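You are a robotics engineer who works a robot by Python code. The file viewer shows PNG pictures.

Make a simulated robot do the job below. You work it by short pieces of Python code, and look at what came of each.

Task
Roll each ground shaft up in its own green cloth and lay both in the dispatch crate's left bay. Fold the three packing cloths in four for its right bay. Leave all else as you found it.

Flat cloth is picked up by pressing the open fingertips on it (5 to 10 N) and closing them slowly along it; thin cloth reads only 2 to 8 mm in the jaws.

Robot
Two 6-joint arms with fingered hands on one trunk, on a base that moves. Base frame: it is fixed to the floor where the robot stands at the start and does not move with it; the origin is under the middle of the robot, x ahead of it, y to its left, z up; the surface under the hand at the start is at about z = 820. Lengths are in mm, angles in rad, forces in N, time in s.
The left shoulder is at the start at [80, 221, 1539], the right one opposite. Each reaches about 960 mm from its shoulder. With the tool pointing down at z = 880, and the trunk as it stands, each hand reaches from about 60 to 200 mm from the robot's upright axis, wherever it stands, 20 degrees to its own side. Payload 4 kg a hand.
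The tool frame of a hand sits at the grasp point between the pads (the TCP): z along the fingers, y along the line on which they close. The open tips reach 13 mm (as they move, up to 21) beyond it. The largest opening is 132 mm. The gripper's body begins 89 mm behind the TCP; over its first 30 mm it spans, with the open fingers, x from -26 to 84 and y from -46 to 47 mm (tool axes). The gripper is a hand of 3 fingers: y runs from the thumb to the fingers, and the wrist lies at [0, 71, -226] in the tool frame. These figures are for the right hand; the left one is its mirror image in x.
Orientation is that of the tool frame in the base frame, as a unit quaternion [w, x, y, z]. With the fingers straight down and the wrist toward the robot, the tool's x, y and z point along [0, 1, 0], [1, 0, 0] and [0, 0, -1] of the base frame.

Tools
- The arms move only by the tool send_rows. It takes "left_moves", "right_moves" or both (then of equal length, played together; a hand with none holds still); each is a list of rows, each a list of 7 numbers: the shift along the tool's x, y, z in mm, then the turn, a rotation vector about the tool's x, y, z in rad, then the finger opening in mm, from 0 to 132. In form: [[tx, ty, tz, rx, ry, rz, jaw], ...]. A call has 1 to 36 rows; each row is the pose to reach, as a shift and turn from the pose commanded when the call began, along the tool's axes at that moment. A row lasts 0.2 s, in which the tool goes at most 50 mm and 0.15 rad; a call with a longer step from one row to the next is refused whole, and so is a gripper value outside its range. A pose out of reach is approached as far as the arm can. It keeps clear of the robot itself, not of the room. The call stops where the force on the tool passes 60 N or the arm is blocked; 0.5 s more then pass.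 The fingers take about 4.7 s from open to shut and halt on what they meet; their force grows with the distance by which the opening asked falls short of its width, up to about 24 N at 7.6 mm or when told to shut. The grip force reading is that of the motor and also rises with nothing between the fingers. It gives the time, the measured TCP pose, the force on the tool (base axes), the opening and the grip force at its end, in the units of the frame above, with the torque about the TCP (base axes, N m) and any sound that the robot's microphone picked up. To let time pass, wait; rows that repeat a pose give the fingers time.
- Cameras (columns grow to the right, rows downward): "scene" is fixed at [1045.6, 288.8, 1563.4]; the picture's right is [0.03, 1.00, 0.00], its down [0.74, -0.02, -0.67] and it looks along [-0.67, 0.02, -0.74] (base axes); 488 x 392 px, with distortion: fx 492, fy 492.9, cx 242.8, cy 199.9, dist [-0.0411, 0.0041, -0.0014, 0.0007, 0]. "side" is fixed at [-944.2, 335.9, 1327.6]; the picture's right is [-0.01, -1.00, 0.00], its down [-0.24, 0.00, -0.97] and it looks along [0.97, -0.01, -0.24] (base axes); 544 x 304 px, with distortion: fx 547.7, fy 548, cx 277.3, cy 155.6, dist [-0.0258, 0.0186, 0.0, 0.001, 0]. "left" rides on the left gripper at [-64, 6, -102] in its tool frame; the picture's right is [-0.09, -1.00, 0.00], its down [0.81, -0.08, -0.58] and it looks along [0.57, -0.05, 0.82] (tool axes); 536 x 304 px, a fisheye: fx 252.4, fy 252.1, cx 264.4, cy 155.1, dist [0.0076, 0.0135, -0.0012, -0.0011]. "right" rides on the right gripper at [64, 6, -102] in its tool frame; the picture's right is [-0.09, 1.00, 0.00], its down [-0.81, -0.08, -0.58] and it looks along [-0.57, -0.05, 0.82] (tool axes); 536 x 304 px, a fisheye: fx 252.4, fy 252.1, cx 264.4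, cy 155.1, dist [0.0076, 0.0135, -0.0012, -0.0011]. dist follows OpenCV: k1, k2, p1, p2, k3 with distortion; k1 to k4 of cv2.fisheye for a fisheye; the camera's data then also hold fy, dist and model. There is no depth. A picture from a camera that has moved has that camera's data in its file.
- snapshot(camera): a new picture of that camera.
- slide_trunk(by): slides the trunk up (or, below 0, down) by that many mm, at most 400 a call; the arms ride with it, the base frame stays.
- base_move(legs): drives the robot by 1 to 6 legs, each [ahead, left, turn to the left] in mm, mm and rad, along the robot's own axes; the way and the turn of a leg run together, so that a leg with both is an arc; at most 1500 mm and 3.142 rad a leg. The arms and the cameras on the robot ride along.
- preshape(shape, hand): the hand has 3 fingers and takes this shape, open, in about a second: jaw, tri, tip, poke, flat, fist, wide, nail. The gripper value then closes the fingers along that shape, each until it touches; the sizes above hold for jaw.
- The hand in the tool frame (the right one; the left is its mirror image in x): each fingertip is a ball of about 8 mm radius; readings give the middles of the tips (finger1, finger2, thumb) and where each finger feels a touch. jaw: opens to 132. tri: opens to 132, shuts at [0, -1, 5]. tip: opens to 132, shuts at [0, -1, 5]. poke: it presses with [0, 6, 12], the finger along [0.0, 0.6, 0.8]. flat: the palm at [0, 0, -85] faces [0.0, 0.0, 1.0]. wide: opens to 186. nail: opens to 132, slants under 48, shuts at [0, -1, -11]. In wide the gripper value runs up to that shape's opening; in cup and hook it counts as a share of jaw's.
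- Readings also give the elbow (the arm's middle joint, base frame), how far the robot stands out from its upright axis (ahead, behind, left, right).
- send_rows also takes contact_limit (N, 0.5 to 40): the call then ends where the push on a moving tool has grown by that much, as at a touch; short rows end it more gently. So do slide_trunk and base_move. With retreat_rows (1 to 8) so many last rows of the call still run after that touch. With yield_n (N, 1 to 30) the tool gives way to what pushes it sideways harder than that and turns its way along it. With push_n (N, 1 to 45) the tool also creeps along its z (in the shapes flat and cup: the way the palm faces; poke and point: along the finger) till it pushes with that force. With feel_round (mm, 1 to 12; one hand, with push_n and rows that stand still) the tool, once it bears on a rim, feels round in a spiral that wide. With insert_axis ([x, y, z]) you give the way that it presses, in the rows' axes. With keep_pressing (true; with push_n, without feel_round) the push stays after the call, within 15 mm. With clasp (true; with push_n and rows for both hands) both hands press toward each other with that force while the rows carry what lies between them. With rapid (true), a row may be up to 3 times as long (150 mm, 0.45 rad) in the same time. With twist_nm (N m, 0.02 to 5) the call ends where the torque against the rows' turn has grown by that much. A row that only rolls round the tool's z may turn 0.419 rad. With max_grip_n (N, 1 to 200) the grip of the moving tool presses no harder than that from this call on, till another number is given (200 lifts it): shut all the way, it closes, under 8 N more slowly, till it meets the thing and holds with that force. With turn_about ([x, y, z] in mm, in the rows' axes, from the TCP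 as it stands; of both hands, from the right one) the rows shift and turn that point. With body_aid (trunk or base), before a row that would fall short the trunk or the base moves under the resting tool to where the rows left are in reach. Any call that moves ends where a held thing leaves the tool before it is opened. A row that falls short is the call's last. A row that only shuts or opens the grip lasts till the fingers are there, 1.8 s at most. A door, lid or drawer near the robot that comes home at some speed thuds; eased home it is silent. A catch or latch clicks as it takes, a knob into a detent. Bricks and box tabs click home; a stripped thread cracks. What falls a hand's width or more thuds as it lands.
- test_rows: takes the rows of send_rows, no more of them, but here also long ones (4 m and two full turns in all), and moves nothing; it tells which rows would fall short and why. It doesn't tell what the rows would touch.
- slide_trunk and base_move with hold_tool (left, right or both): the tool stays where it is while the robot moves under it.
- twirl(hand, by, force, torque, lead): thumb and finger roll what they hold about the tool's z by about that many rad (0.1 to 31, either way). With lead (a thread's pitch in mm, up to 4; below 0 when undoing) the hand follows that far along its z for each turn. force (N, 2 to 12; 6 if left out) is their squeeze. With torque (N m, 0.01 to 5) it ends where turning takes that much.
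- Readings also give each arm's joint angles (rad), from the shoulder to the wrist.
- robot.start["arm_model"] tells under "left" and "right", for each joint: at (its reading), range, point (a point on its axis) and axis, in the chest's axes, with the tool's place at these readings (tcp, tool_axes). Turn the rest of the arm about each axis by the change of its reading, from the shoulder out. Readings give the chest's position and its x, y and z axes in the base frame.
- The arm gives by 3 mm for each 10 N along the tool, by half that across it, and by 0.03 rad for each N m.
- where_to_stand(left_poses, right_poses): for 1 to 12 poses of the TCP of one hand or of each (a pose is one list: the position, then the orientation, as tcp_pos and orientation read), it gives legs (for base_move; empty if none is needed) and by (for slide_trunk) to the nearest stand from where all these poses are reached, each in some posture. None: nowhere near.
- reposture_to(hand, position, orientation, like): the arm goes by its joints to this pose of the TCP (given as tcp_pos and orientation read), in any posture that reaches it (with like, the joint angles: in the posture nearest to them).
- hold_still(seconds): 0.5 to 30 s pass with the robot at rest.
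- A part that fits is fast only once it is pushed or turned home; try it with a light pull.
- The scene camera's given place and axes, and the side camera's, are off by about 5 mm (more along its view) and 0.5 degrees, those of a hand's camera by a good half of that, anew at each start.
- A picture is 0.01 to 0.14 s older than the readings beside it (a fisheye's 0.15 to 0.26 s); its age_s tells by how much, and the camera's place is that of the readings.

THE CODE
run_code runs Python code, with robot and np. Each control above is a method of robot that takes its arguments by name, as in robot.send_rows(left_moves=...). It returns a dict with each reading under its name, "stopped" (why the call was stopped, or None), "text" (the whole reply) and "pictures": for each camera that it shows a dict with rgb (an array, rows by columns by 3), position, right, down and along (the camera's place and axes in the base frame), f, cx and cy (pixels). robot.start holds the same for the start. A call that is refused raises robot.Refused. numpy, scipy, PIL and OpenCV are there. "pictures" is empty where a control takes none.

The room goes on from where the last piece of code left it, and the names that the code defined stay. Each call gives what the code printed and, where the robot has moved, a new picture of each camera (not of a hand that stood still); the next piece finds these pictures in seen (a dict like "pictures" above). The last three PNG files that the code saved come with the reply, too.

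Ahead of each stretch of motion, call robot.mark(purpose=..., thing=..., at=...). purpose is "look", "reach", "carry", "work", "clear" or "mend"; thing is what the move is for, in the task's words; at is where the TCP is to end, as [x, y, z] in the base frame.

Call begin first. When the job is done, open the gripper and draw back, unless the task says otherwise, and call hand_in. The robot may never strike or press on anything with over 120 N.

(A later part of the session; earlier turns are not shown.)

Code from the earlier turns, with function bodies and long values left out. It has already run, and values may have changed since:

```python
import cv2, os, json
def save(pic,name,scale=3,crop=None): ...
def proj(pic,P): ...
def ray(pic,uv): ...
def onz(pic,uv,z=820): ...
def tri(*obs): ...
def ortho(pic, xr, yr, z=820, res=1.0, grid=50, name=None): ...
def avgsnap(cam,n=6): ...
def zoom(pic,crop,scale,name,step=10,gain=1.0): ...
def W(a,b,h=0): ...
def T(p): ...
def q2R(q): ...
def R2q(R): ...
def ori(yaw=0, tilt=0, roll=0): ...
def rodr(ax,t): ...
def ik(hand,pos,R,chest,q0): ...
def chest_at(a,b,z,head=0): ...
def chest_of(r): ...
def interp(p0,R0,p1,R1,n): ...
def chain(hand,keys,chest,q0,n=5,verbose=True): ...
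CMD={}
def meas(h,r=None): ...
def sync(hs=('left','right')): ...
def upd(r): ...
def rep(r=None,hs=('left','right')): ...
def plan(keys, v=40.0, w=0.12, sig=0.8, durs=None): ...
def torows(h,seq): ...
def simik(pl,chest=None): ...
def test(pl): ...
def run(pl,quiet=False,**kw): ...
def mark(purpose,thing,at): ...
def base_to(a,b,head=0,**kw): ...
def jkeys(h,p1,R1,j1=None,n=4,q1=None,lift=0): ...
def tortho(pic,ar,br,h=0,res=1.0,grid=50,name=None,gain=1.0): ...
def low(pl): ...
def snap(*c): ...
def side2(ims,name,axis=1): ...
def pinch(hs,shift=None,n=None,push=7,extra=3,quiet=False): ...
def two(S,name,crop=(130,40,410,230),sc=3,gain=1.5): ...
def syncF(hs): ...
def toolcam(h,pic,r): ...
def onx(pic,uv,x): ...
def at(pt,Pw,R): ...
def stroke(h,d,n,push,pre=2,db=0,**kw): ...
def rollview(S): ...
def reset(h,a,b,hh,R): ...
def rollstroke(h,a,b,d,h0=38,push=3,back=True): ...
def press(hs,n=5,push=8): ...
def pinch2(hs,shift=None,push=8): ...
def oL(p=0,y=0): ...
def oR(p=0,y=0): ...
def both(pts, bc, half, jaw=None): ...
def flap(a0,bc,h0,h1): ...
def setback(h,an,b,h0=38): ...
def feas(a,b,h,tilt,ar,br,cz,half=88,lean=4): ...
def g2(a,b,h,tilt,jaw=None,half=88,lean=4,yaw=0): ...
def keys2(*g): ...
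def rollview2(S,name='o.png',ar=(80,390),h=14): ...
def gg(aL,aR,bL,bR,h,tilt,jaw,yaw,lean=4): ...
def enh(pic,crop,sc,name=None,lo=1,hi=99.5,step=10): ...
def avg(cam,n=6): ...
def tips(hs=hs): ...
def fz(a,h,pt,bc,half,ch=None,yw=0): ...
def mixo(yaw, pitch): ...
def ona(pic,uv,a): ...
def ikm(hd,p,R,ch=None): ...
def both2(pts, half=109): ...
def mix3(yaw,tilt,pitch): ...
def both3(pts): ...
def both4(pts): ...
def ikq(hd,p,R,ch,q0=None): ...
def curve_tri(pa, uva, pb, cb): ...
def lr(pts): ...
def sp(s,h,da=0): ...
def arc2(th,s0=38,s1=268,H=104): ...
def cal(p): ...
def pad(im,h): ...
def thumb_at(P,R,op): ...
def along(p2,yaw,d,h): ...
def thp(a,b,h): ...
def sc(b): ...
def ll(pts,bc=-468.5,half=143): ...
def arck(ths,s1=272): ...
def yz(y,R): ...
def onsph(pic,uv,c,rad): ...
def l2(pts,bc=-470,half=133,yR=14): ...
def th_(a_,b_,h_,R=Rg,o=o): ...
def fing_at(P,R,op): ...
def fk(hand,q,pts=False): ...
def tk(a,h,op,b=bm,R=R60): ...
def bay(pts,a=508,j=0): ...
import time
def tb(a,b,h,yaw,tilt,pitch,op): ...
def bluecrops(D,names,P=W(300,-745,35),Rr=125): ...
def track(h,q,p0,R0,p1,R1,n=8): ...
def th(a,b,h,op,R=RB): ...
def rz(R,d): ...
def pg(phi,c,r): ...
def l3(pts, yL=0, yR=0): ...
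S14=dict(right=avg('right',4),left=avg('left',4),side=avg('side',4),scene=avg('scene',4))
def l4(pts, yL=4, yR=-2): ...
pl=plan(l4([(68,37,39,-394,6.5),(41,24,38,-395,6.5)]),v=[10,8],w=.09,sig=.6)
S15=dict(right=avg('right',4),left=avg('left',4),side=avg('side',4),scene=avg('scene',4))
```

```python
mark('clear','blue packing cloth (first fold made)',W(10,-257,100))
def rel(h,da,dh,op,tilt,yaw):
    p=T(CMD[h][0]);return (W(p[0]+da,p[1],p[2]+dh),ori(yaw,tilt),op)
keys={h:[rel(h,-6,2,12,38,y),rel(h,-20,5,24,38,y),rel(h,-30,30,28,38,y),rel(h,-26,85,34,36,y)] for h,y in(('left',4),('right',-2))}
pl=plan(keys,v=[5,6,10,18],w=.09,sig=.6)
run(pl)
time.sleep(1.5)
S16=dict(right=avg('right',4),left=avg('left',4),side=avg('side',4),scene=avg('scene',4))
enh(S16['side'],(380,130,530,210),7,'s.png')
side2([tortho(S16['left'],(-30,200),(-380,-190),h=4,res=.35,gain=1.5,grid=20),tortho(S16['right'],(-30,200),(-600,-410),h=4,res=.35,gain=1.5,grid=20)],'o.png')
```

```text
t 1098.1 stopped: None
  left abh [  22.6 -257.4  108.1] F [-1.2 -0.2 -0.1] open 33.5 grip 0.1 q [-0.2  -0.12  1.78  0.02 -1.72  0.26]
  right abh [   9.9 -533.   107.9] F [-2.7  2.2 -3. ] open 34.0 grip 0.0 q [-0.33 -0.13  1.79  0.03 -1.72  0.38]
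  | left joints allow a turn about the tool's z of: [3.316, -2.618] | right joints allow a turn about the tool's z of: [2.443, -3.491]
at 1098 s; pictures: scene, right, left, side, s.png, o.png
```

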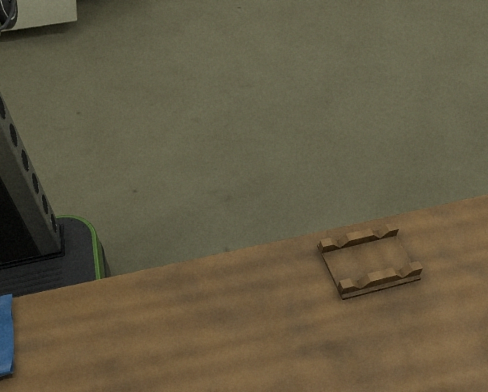

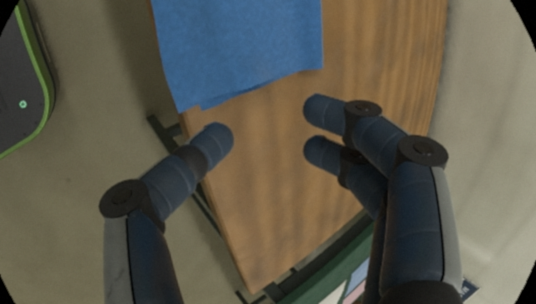

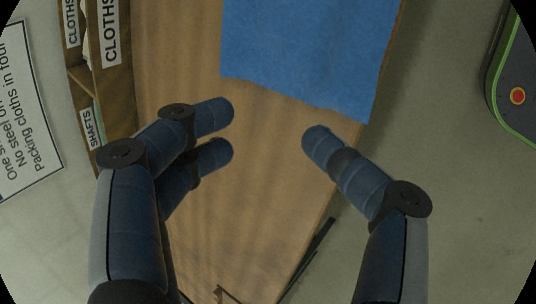

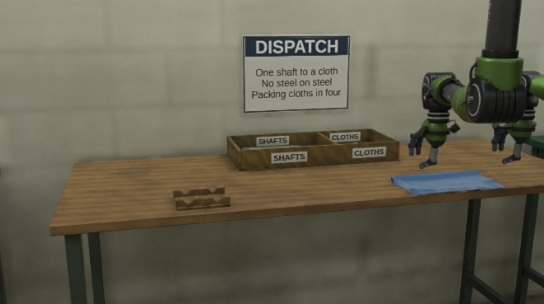

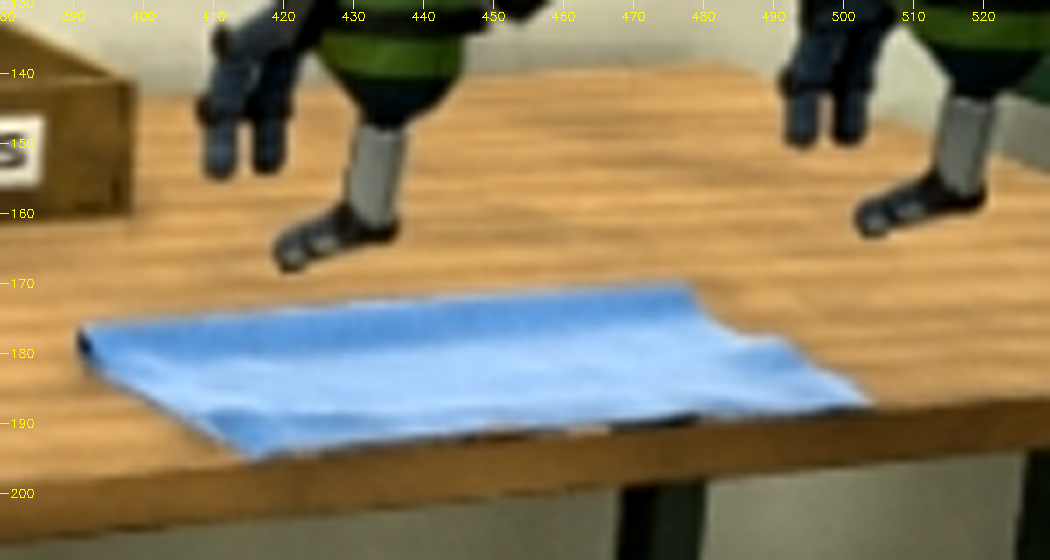

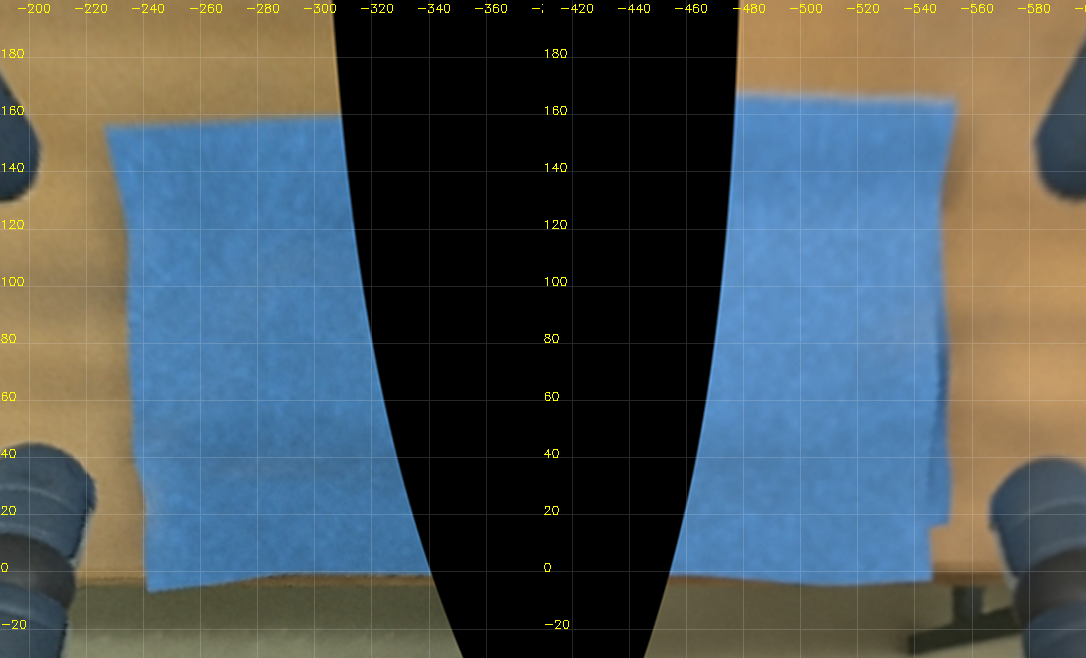

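```python
e0=np.array([77.,-236.]);u=np.array([0.,-1.]);yw=90
kl=[(W(55,-256,100),mix3(50,14,14),42),(sp(23,45),ori(90,-1.8),42),(sp(23,18),ori(90,-1.8),42),(sp(33,13),ori(90,-1.8),0)]+arck([20,45,70,90,110,135,160,180])
pl=plan({'left':kl},v=20,w=.1);simik(pl);r=test(pl)
kr=[(W(0,-640,140),mix3(-40,18,18),40),(W(0,-750,160),mix3(-84,0,32),44)]
pl=plan({'right':kr},v=25,w=.1);simik(pl)
```

```text
 ik left rows 45 worst 35.1 at 44 margin 0.18 dq 0.31 [-0.7   0.79  0.21  0.07 -0.86  2.19]
left hand would fall short: row 33, 34, 35, 36 (row 33: the arm would meet the other arm; short by 6.0 mm and 0.017 rad; the last pose is in reach with the trunk moved by -200.0 mm; with body_aid the robot looks for a place from which the rows are in reach)
left fingertips at the last pose, as now bent (base frame): [[743.0, -322.0, 853.0], [720.0, -328.0, 853.0], [741.0, -365.0, 823.0]]
 ik right rows 18 worst 0.0 at 17 margin 0.27 dq 0.07 [ 0.6  -0.15  1.87  0.82 -1.74  0.81]
at 1098 s; pictures: scene, side
```

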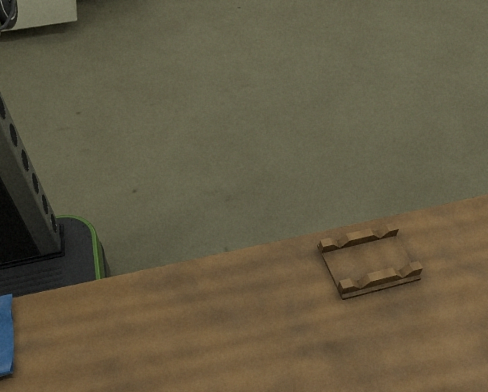

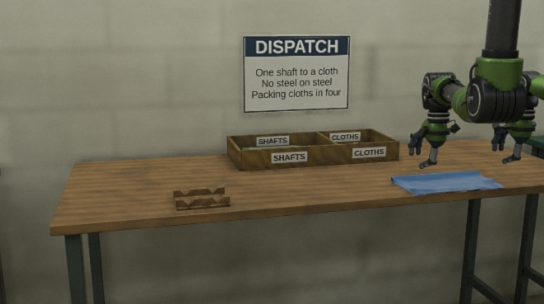

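```python
mark('reach','blue packing cloth (left end, second fold)',sp(23,18))
base_to(-380,-438)
kl=[(W(92,-266,98),mix3(48,16,12),42),(sp(23,56),ori(90,-1.8),42)]
kr=[(W(90,-660,140),mix3(-42,18,18),40),(W(84,-770,160),mix3(-84,0,32),44)]
pl=plan({'left':kl,'right':kr},v=25,w=.11);simik(pl);r=test(pl)
if 'short' not in r['text']:
    run(pl)
    S17=dict(left=avg('left',5),right=avg('right',4))
    side2([tortho(S17['left'],(-30,200),(-400,-180),h=5,res=.35,gain=1.5,grid=20),tortho(S17['right'],(-30,200),(-600,-380),h=5,res=.35,gain=1.5,grid=20)],'o.png')
```

```text
t 1100.1 stopped: None
  left abh [ 102.5 -280.4  109.1] F [-0.6 -0.6 -0.4] open 33.5 grip 0.0 q [-0.2  -0.12  1.78  0.02 -1.72  0.26]
  right abh [  87.1 -556.1  108.6] F [-2.8  1.9 -3.2] open 34.0 grip 0.1 q [-0.33 -0.13  1.79  0.03 -1.72  0.38]
  base ab [-381.  -440.7] head 0.0 chest z 1538.8
 ik left rows 18 worst 0.0 at 0 margin 0.28 dq 0.09 [ 0.1   0.03  1.46  0.73 -1.57  1.44]
 ik right rows 18 worst 0.0 at 17 margin 0.28 dq 0.08 [ 0.58 -0.14  1.85  0.82 -1.73  0.82]
every row is in reach
left fingertips at the last pose, as now bent (base frame): [[686.0, -78.0, 870.0], [662.0, -84.0, 870.0], [686.0, -130.0, 872.0]]
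right fingertips at the last pose, as now bent (base frame): [[824.0, -620.0, 983.0], [805.0, -627.0, 970.0], [798.0, -575.0, 974.0]]
t 1104.2 stopped: None
  left abh [  78.3 -259.2   55.3] F [-1.8  1.1 -0.6] open 40.2 grip 0.1 q [ 0.1   0.01  1.48  0.73 -1.58  1.45]
  right abh [  85.6 -770.3  159. ] F [-2.6  2.5 -2.8] open 43.0 grip 0.1 q [ 0.59 -0.14  1.86  0.83 -1.74  0.81]
  | left joints allow a turn about the tool's z of: [0.873, -1.396] | right joints allow a turn about the tool's z of: [1.92, -3.84]
at 1104 s; pictures: scene, right, left, side, o.png
```

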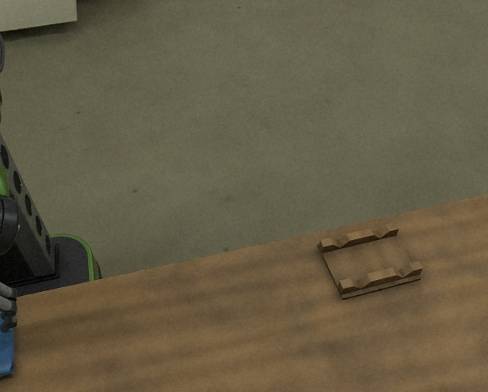

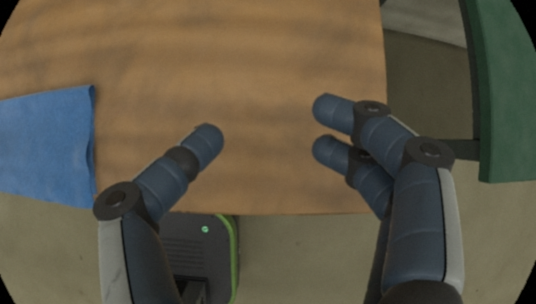

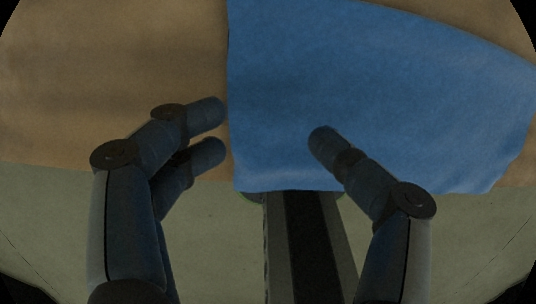

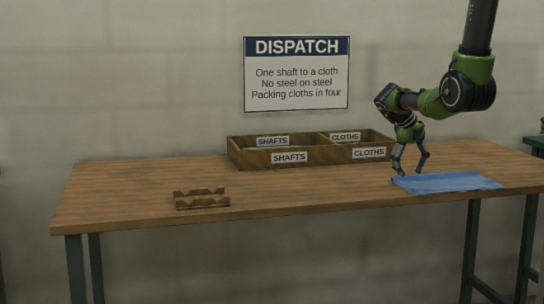

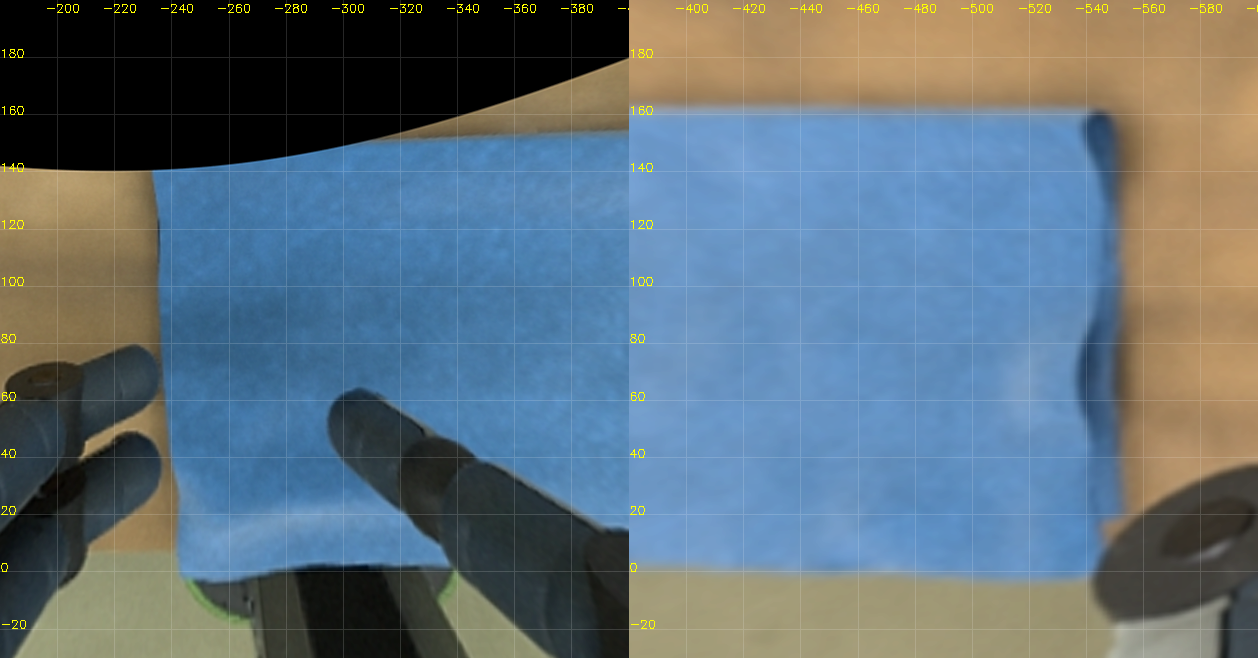

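```python
e0=np.array([75.,-236.5])
pl=plan({'left':[(sp(23,18),ori(90,-1.8),42)]},v=12,w=.1,sig=.5);run(pl,quiet=True)
r=press(['left'],n=5,push=8);rep(r,['left']);syncF(['left'])
pinch2(['left'],{'left':-10})
S18=dict(left=avg('left',4))
enh(S18['left'],(120,0,460,260),3,'l.png',step=20);
```

```text
t 1106.7 stopped: None
  left abh [  77.1 -260.2   14.8] F [-4.1  0.9  9.2] open 41.5 grip 0.0 q [ 0.09  0.04  1.32  0.73 -1.48  1.37]
  | left_mean force: [-2.69, 0.55, 5.72] | left_touch: [[-12.0, 28.3, 13.7], [11.1, 28.5, 13.8], -] | right_mean force: [-3.01, 1.77, -2.67] | left joints allow a turn about the tool's z of: [4.712, -1.396]
t 1111.8 stopped: None
  left abh [  77.6 -269.6   12. ] F [-1.8  3.   8.3] open 13.8 grip 24.0 q [ 0.07  0.04  1.31  0.74 -1.46  1.37]
  | left_mean force: [-2.44, 2.62, 7.55] | left_touch: [-, [11.6, 7.3, 12.0], -] | right_mean force: [-2.69, 1.63, -2.61] | left joints allow a turn about the tool's z of: [4.712, -1.396]
  tips [[-11.8, 8.6, 2.4], [12.3, 8.6, 3.4], [0.0, -9.2, 0.8]]
at 1112 s; pictures: scene, left, side, l.png
```

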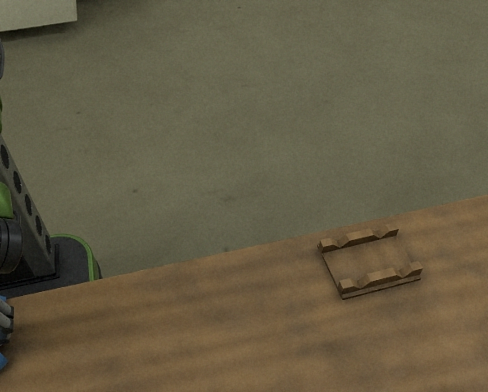

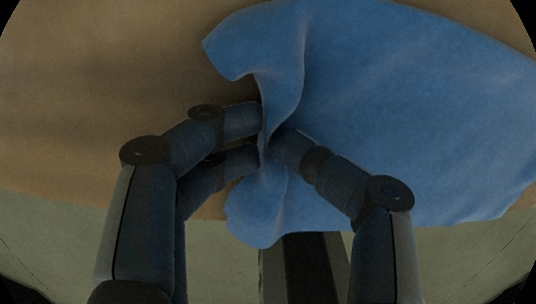

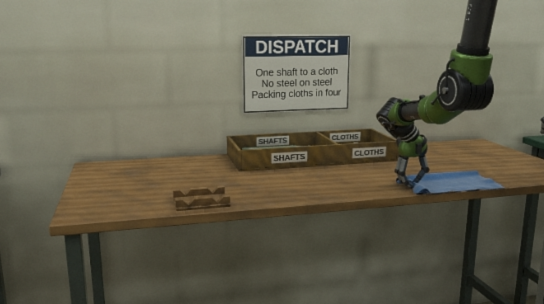

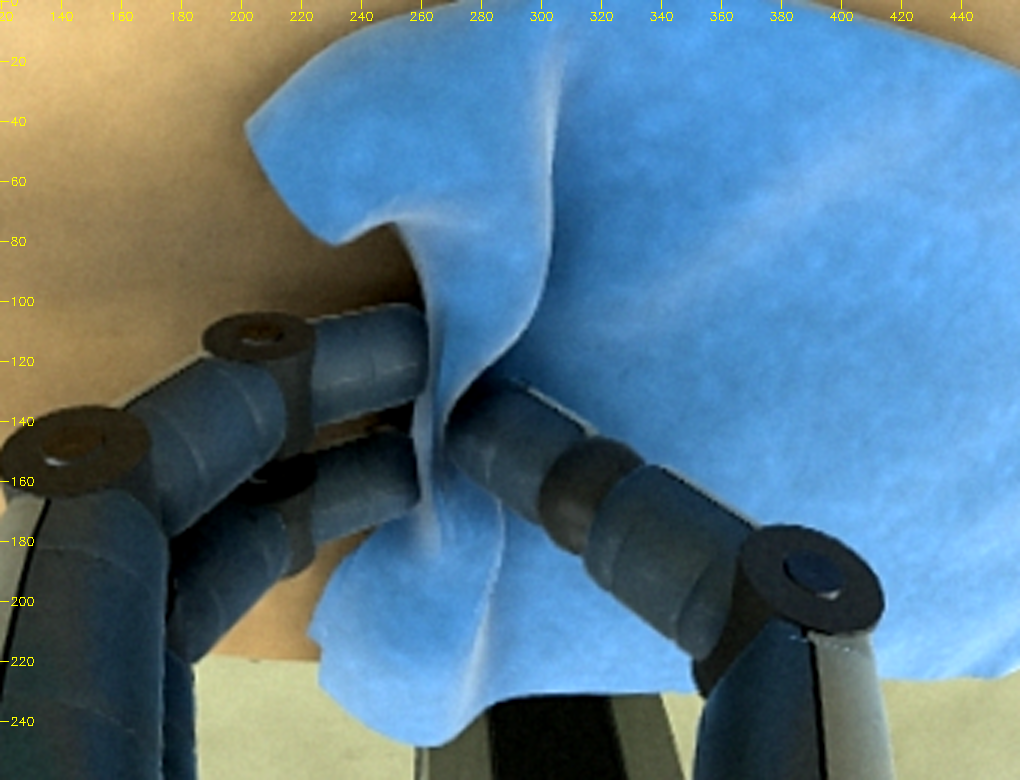

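```python
mark('work','blue packing cloth (second fold)',sp(272,33))
pl=plan({'left':arck([18,40,65,90,110])},v=[9,13,15,15,14],w=.09,sig=.6);simik(pl)
run(pl)
time.sleep(1)
S18=dict(left=avg('left',4),right=avg('right',4),side=avg('side',4))
enh(S18['left'],(100,0,536,304),2.4,'l.png',step=20);enh(S18['side'],(400,110,530,210),8,'s.png')
tortho(S18['right'],(-30,200),(-600,-330),h=4,res=.35,gain=1.5,grid=20,name='o.png');
```

```text
ik left rows 19 worst 0.0 at 18 margin 0.46 dq 0.06 [-0.55  0.17  1.5   0.27 -1.5   2.12]
t 1117.1 stopped: None
  left abh [  73.4 -432.5  114.9] F [-0.9  0.5 -0.9] open 13.5 grip 24.1 q [-0.56  0.16  1.52  0.26 -1.5   2.13]
  | left joints allow a turn about the tool's z of: [0.873, -0.698]
at 1117 s; pictures: scene, left, side, l.png, s.png, o.png
```

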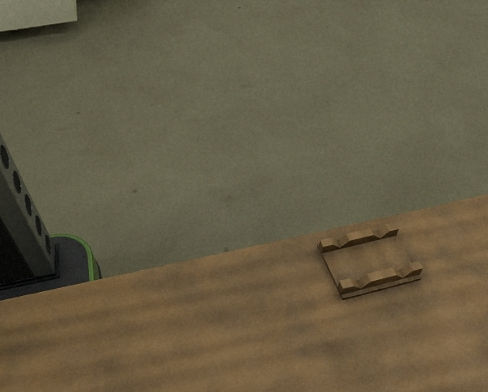

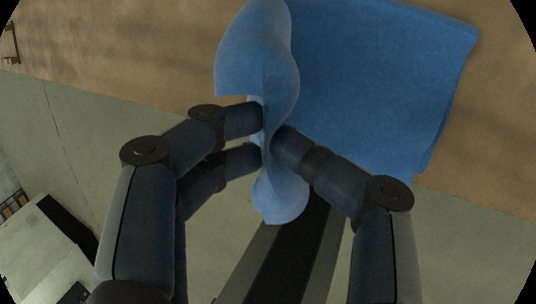

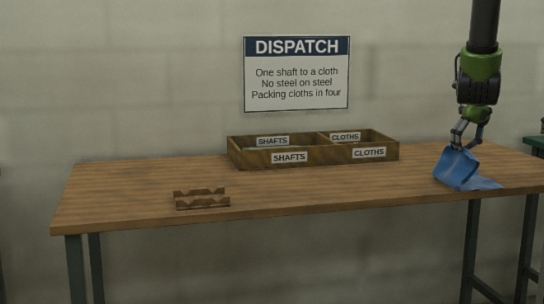

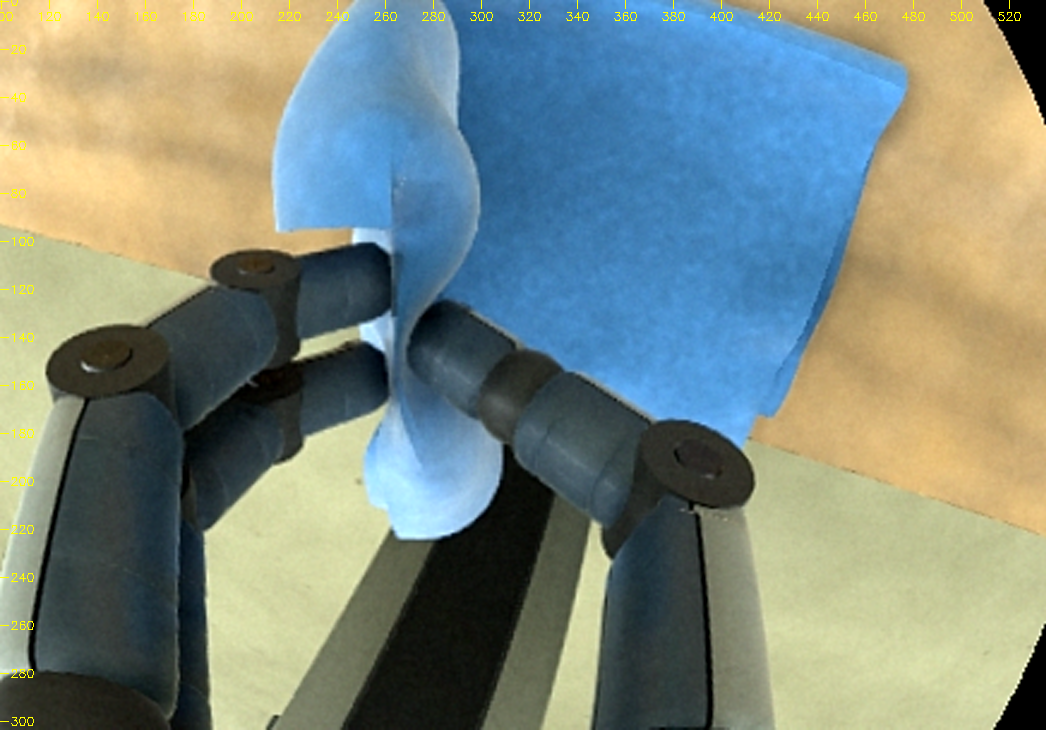

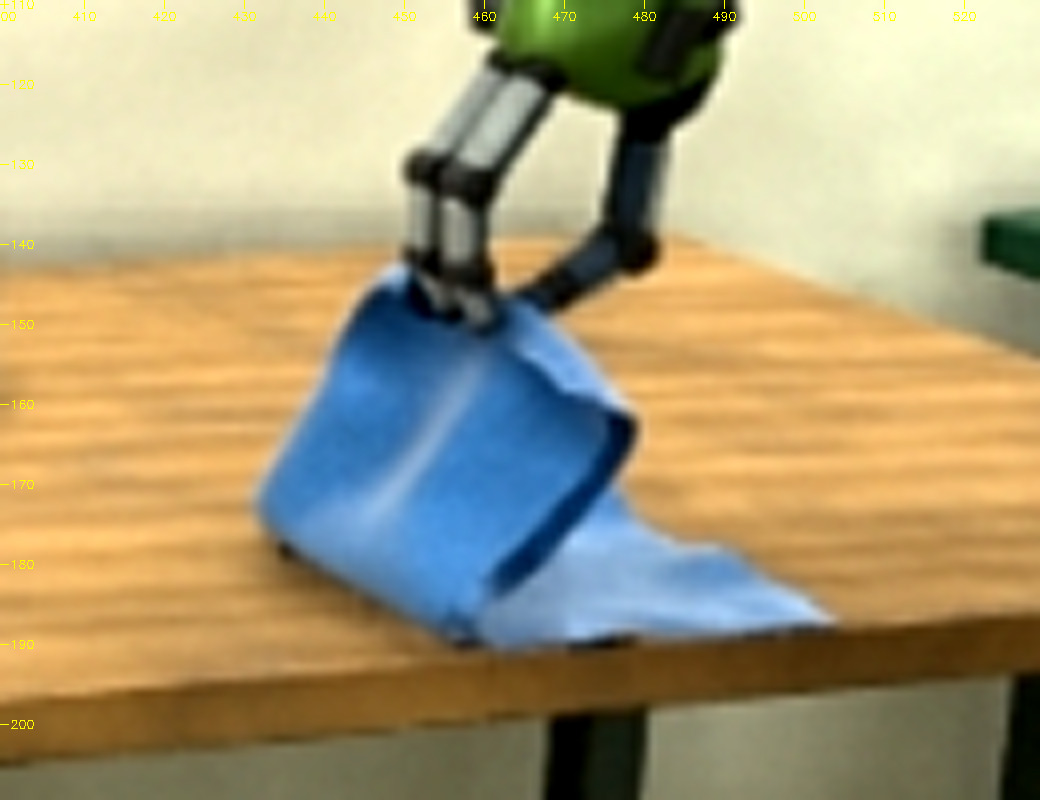

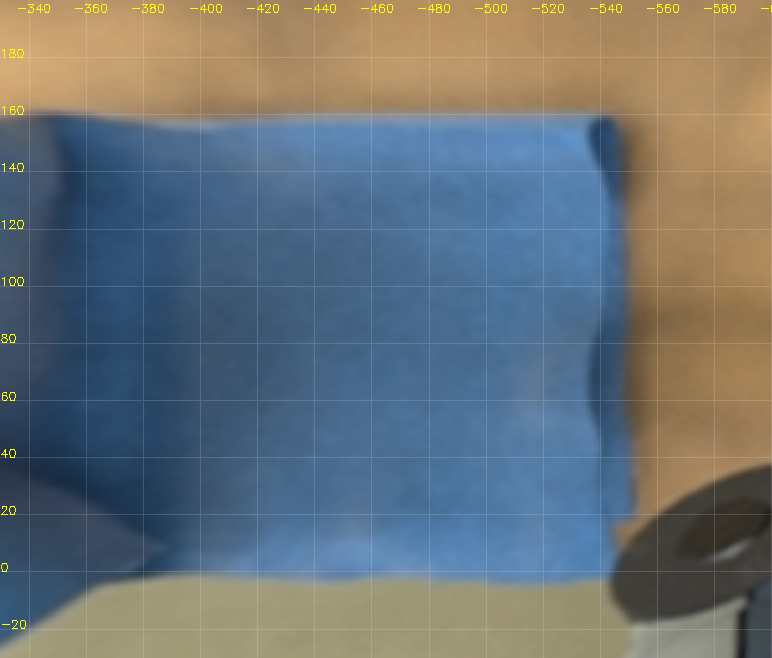

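```python
e0=np.array([78.,-236.5])
ks=arck([135,158],s1=270)+[(sp(270,32),ori(yw,38),0)]
pl=plan({'left':ks},v=[13,11,8],w=.09,sig=.6);simik(pl)
run(pl)
time.sleep(1)
S18=dict(left=avg('left',4),right=avg('right',4),side=avg('side',4))
enh(S18['left'],(100,0,536,304),2.4,'l.png',step=20);enh(S18['side'],(420,130,530,210),9,'s.png')
enh(S18['right'],(0,60,160,240),5,'r.png',step=20);
```

```text
ik left rows 13 worst 0.0 at 7 margin 0.51 dq 0.1 [-0.77  0.56  0.61  0.03 -1.14  2.33]
t 1120.3 stopped: None
  left abh [  77.  -507.4   29.5] F [-0.4 -0.3  0.3] open 13.2 grip 24.4 q [-0.78  0.55  0.62  0.02 -1.15  2.34]
  | left joints allow a turn about the tool's z of: [0.175, -0.524]
at 1120 s; pictures: scene, left, side, l.png, s.png, r.png
```

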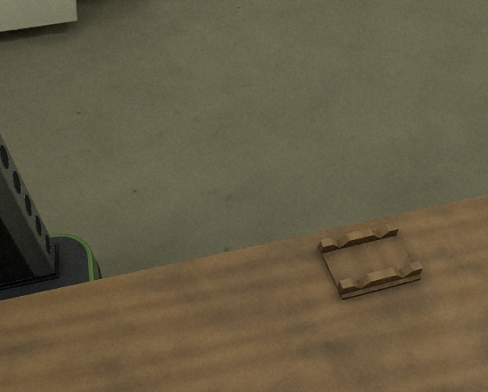

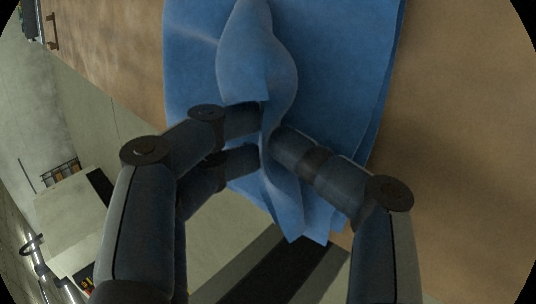

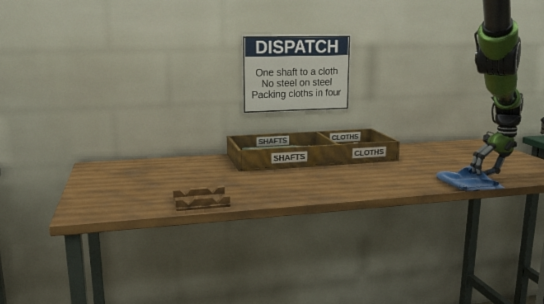

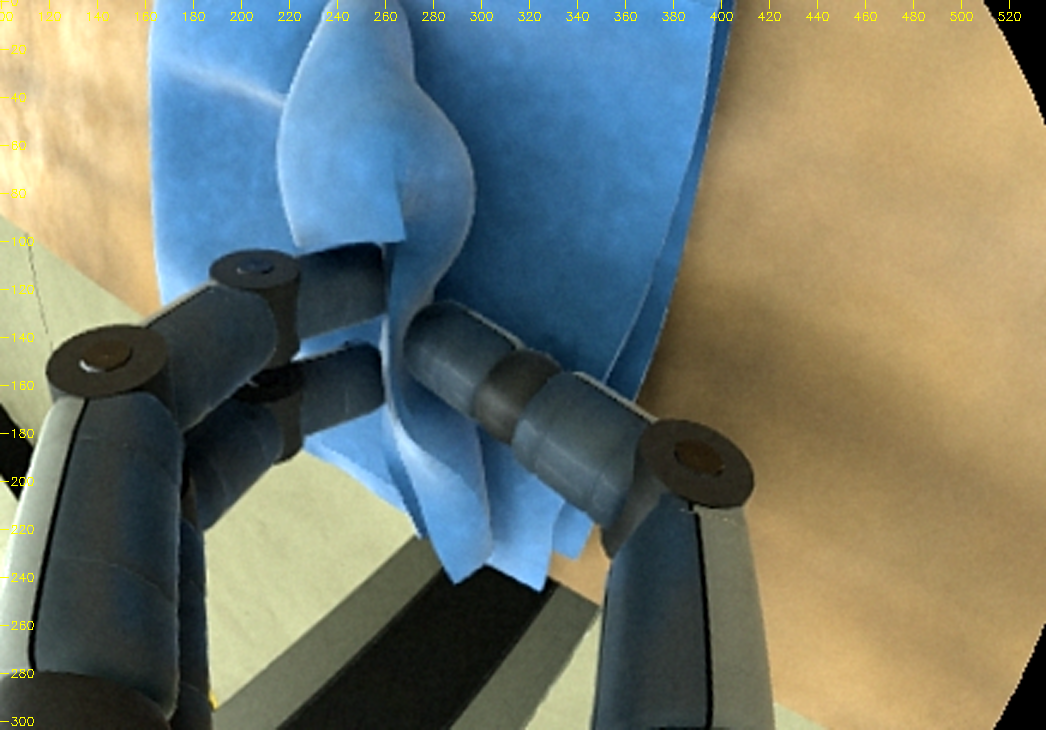

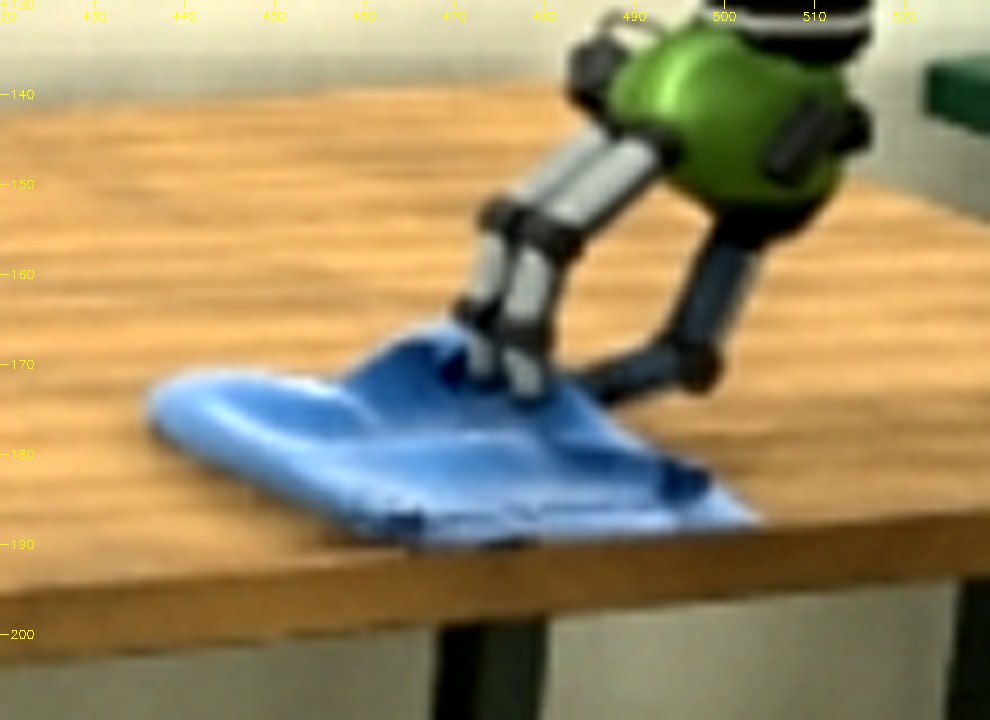

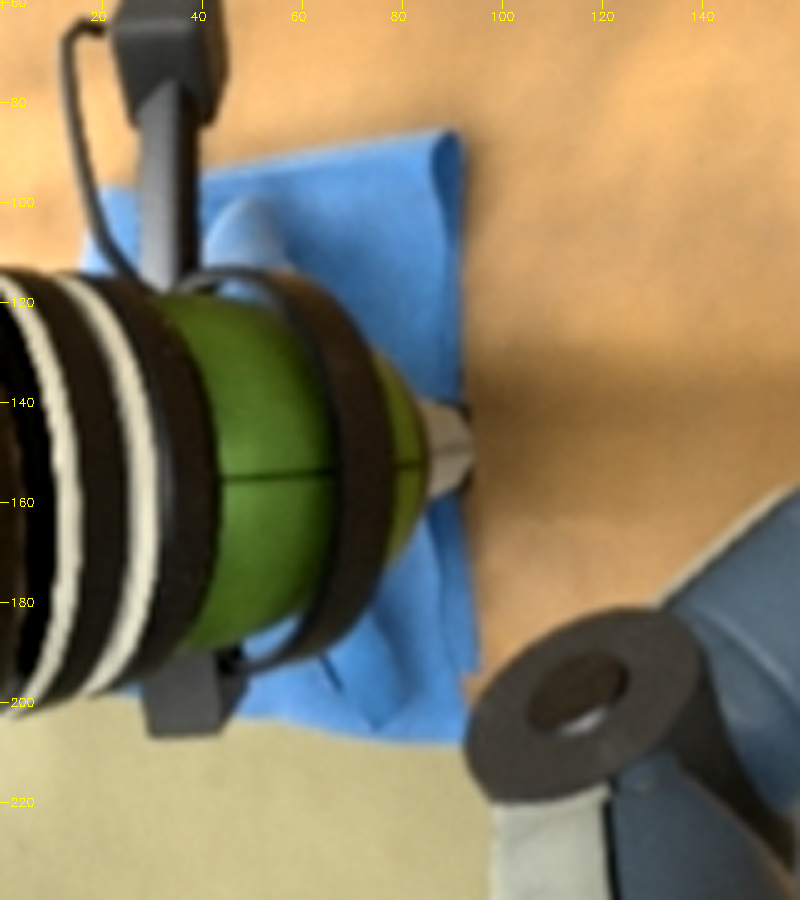

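```python
def fg(a,b,h,tilt,op,yaw=90,pitch=0):
    R=mix3(yaw,tilt,pitch);return (fing_at(W(a,b,h),R,op),R,op)
mark('work','blue packing cloth (smooth the hem)',W(100,-590,35))
ks=[fg(77,-497,32,28,14),fg(77,-496,29,12,32),fg(79,-495,26,-10,50)]
pl=plan({'left':ks},v=8,w=.09,sig=.6);simik(pl)
for p,R,j in pl['left']: print(T(p+R@np.array([0,-(max(j,6)/2+8.5),4])).round(0),end=' ')
run(pl,contact_limit=8)
time.sleep(1.5)
S18=dict(left=avg('left',4),right=avg('right',4),side=avg('side',4))
enh(S18['left'],(100,0,536,304),2.4,'l.png',step=20);enh(S18['side'],(420,130,530,210),9,'s.png')
enh(S18['right'],(0,60,160,240),5,'r.png',step=20);
```

```text
ik left rows 12 worst 0.0 at 3 margin 0.61 dq 0.11 [-0.48  0.18  1.17  0.89 -1.07  1.71]
[  78. -514.   22.] [  78. -517.   21.] [  77. -522.   19.] [  77. -528.   18.] [  77. -534.   18.] [  77. -540.   19.] [  77. -545.   21.] [  78. -549.   24.] [  78. -553.   28.] [  78. -557.   33.] [  79. -560.   37.] [  79. -561.   38.] t 1123.2 stopped: None
  left abh [  77.2 -528.1   34.2] F [-1.6  1.8 -1.3] open 49.8 grip 0.0 q [-0.49  0.18  1.18  0.88 -1.06  1.72]
  | left joints allow a turn about the tool's z of: [5.236, -0.873]
at 1123 s; pictures: scene, left, side, l.png, s.png, r.png
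```

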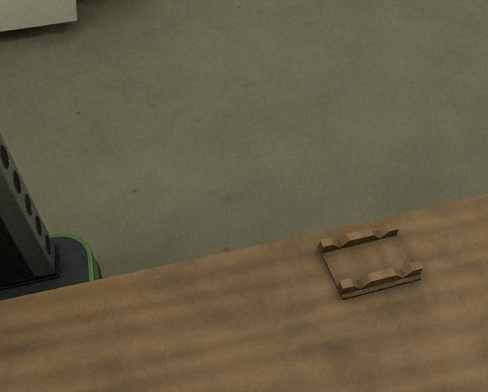

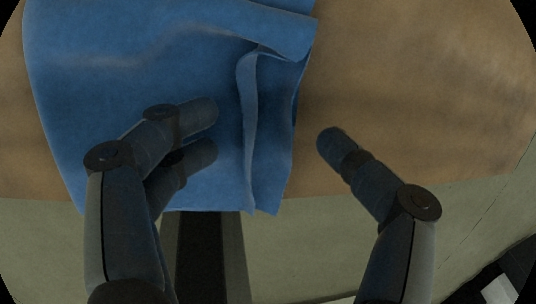

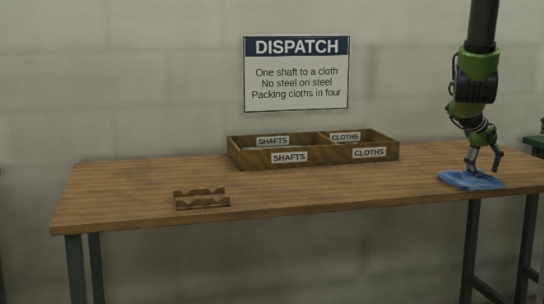

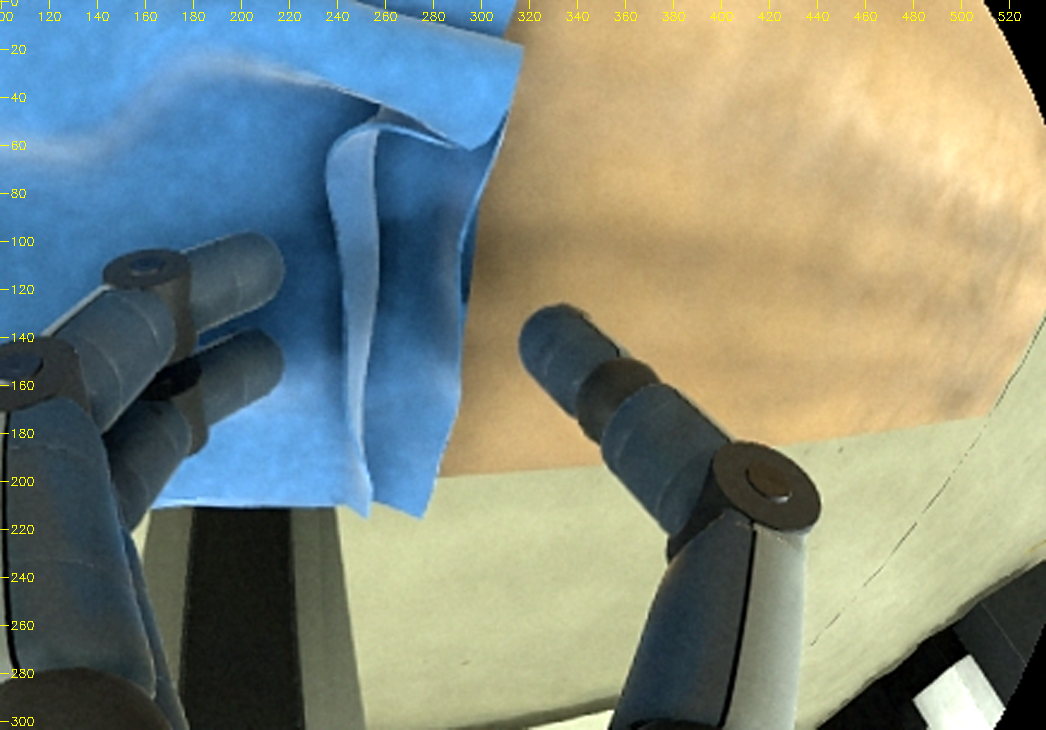

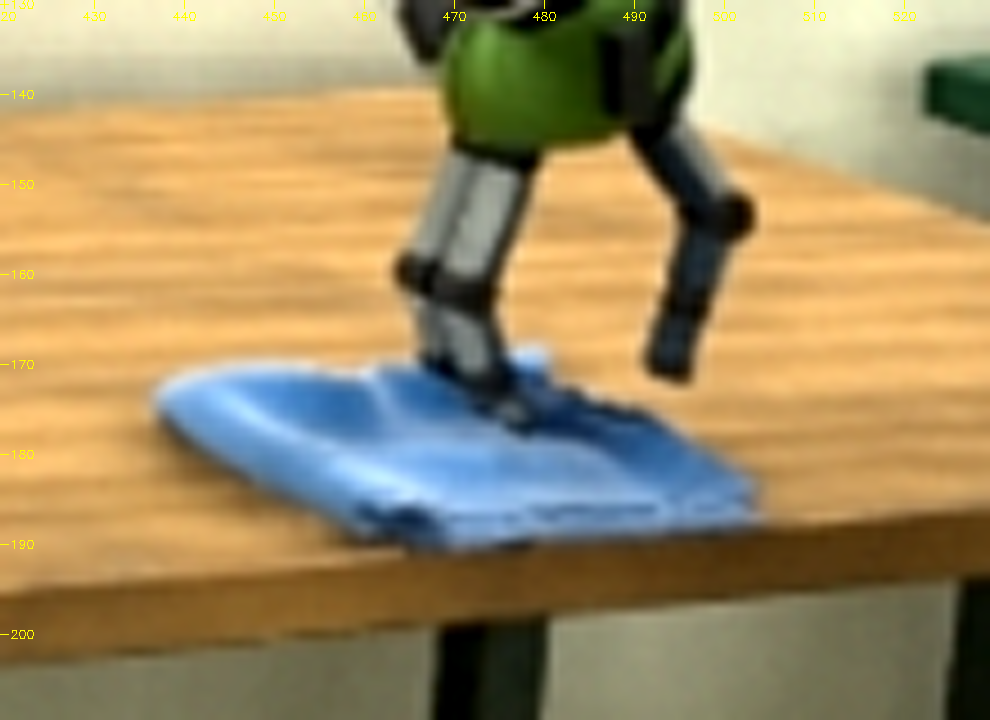

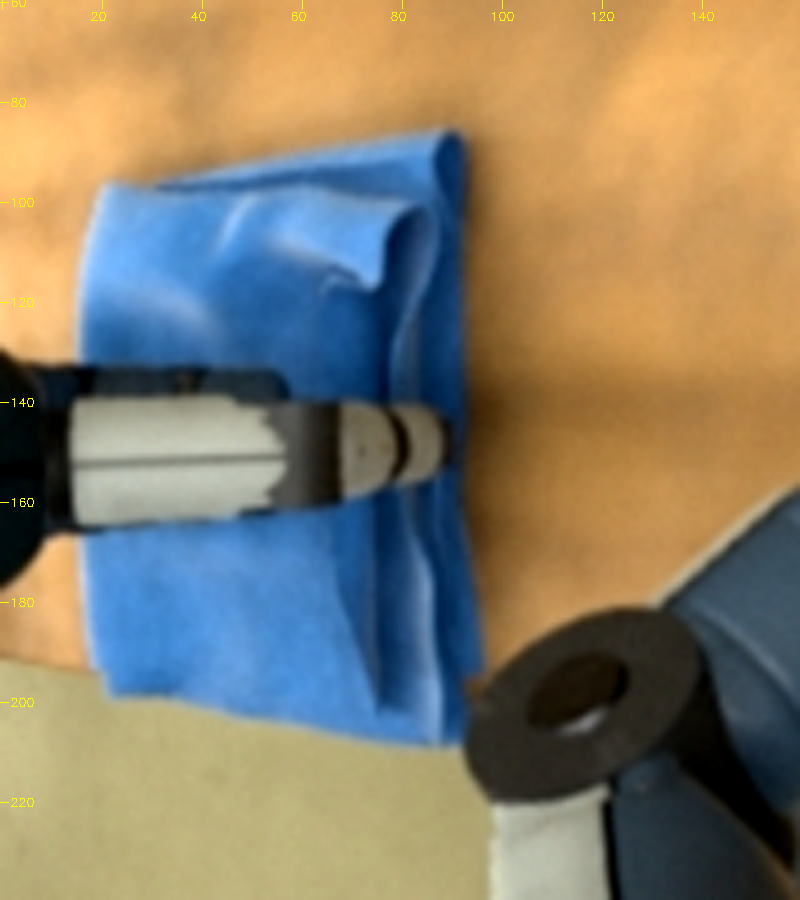

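```python
side2([tortho(S18['left'],(-30,190),(-590,-370),h=20,res=.35,gain=1.5,grid=20),tortho(S18['right'],(-30,190),(-590,-370),h=20,res=.35,gain=1.5,grid=20)],'o.png')
for nm,ul,ur in [('pleat tip',(297,62),(74.5,117)),('pleat far',(317,19),(80,100.5)),('near corner top',(253,215),(76,202))]:
    p,e=tri((S18['left'],ul),(S18['right'],ur));print(nm,T(p).round(0),e)
```

```text
pleat tip [ 116. -540.   29.] [0.7, 0.7]
pleat far [ 136. -547.   27.] [0.7, 0.7]
near corner top [   9. -528.   20.] [0.2, 0.2]
at 1123 s; pictures: o.png
```

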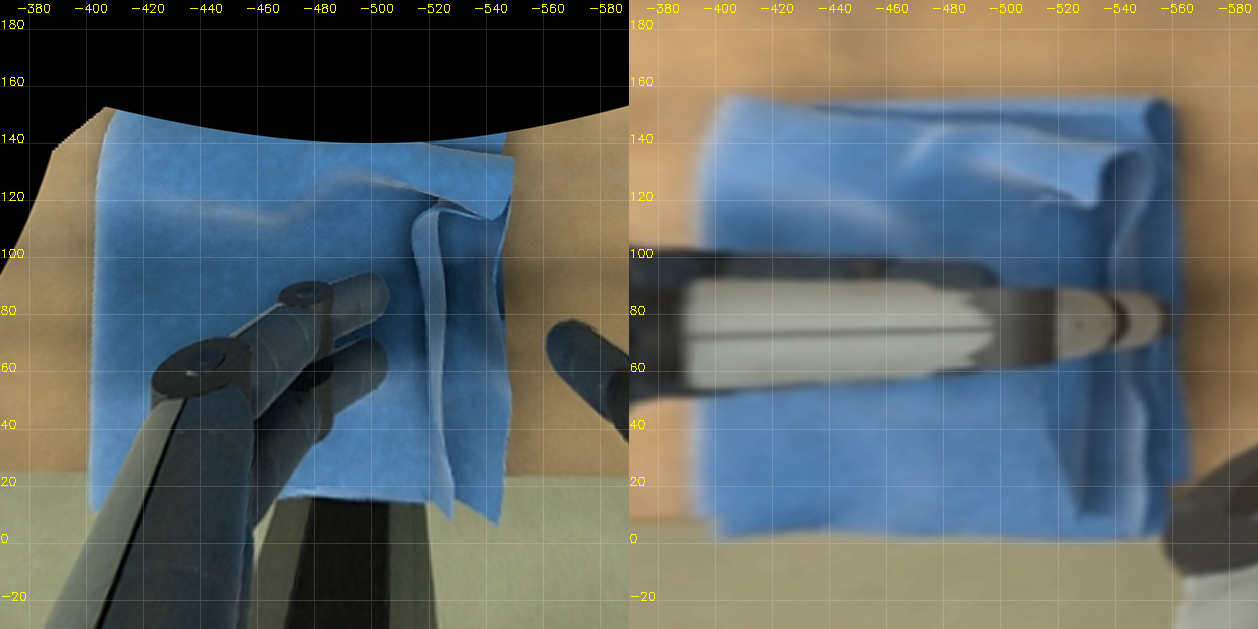

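```python
ks=[fg(76,-503,18.5,-16,50),fg(78,-536,18,-20,50),fg(92,-549,19,-20,50),fg(120,-543,21,-18,50),fg(163,-542,25,-16,50)]
pl=plan({'left':ks},v=7,w=.09,sig=.6);simik(pl)
run(pl,contact_limit=8)
time.sleep(1.5)
S19=dict(left=avg('left',4),right=avg('right',4),side=avg('side',4))
enh(S19['left'],(0,40,400,304),2.6,'l.png',step=20);enh(S19['side'],(420,130,530,210),9,'s.png')
enh(S19['right'],(0,60,160,240),5,'r.png',step=20);
```

```text
ik left rows 21 worst 0.0 at 17 margin 0.55 dq 0.09 [-0.45  0.54  0.59  1.13 -0.97  1.4 ]
t 1129.9 stopped: None
  left abh [ 161.7 -573.8   36.5] F [-1.9  1.1 -0.6] open 49.8 grip 0.0 q [-0.46  0.51  0.64  1.11 -0.97  1.43]
  | left joints allow a turn about the tool's z of: [0.175, -0.873]
at 1130 s; pictures: scene, left, side, l.png, s.png, r.png
```

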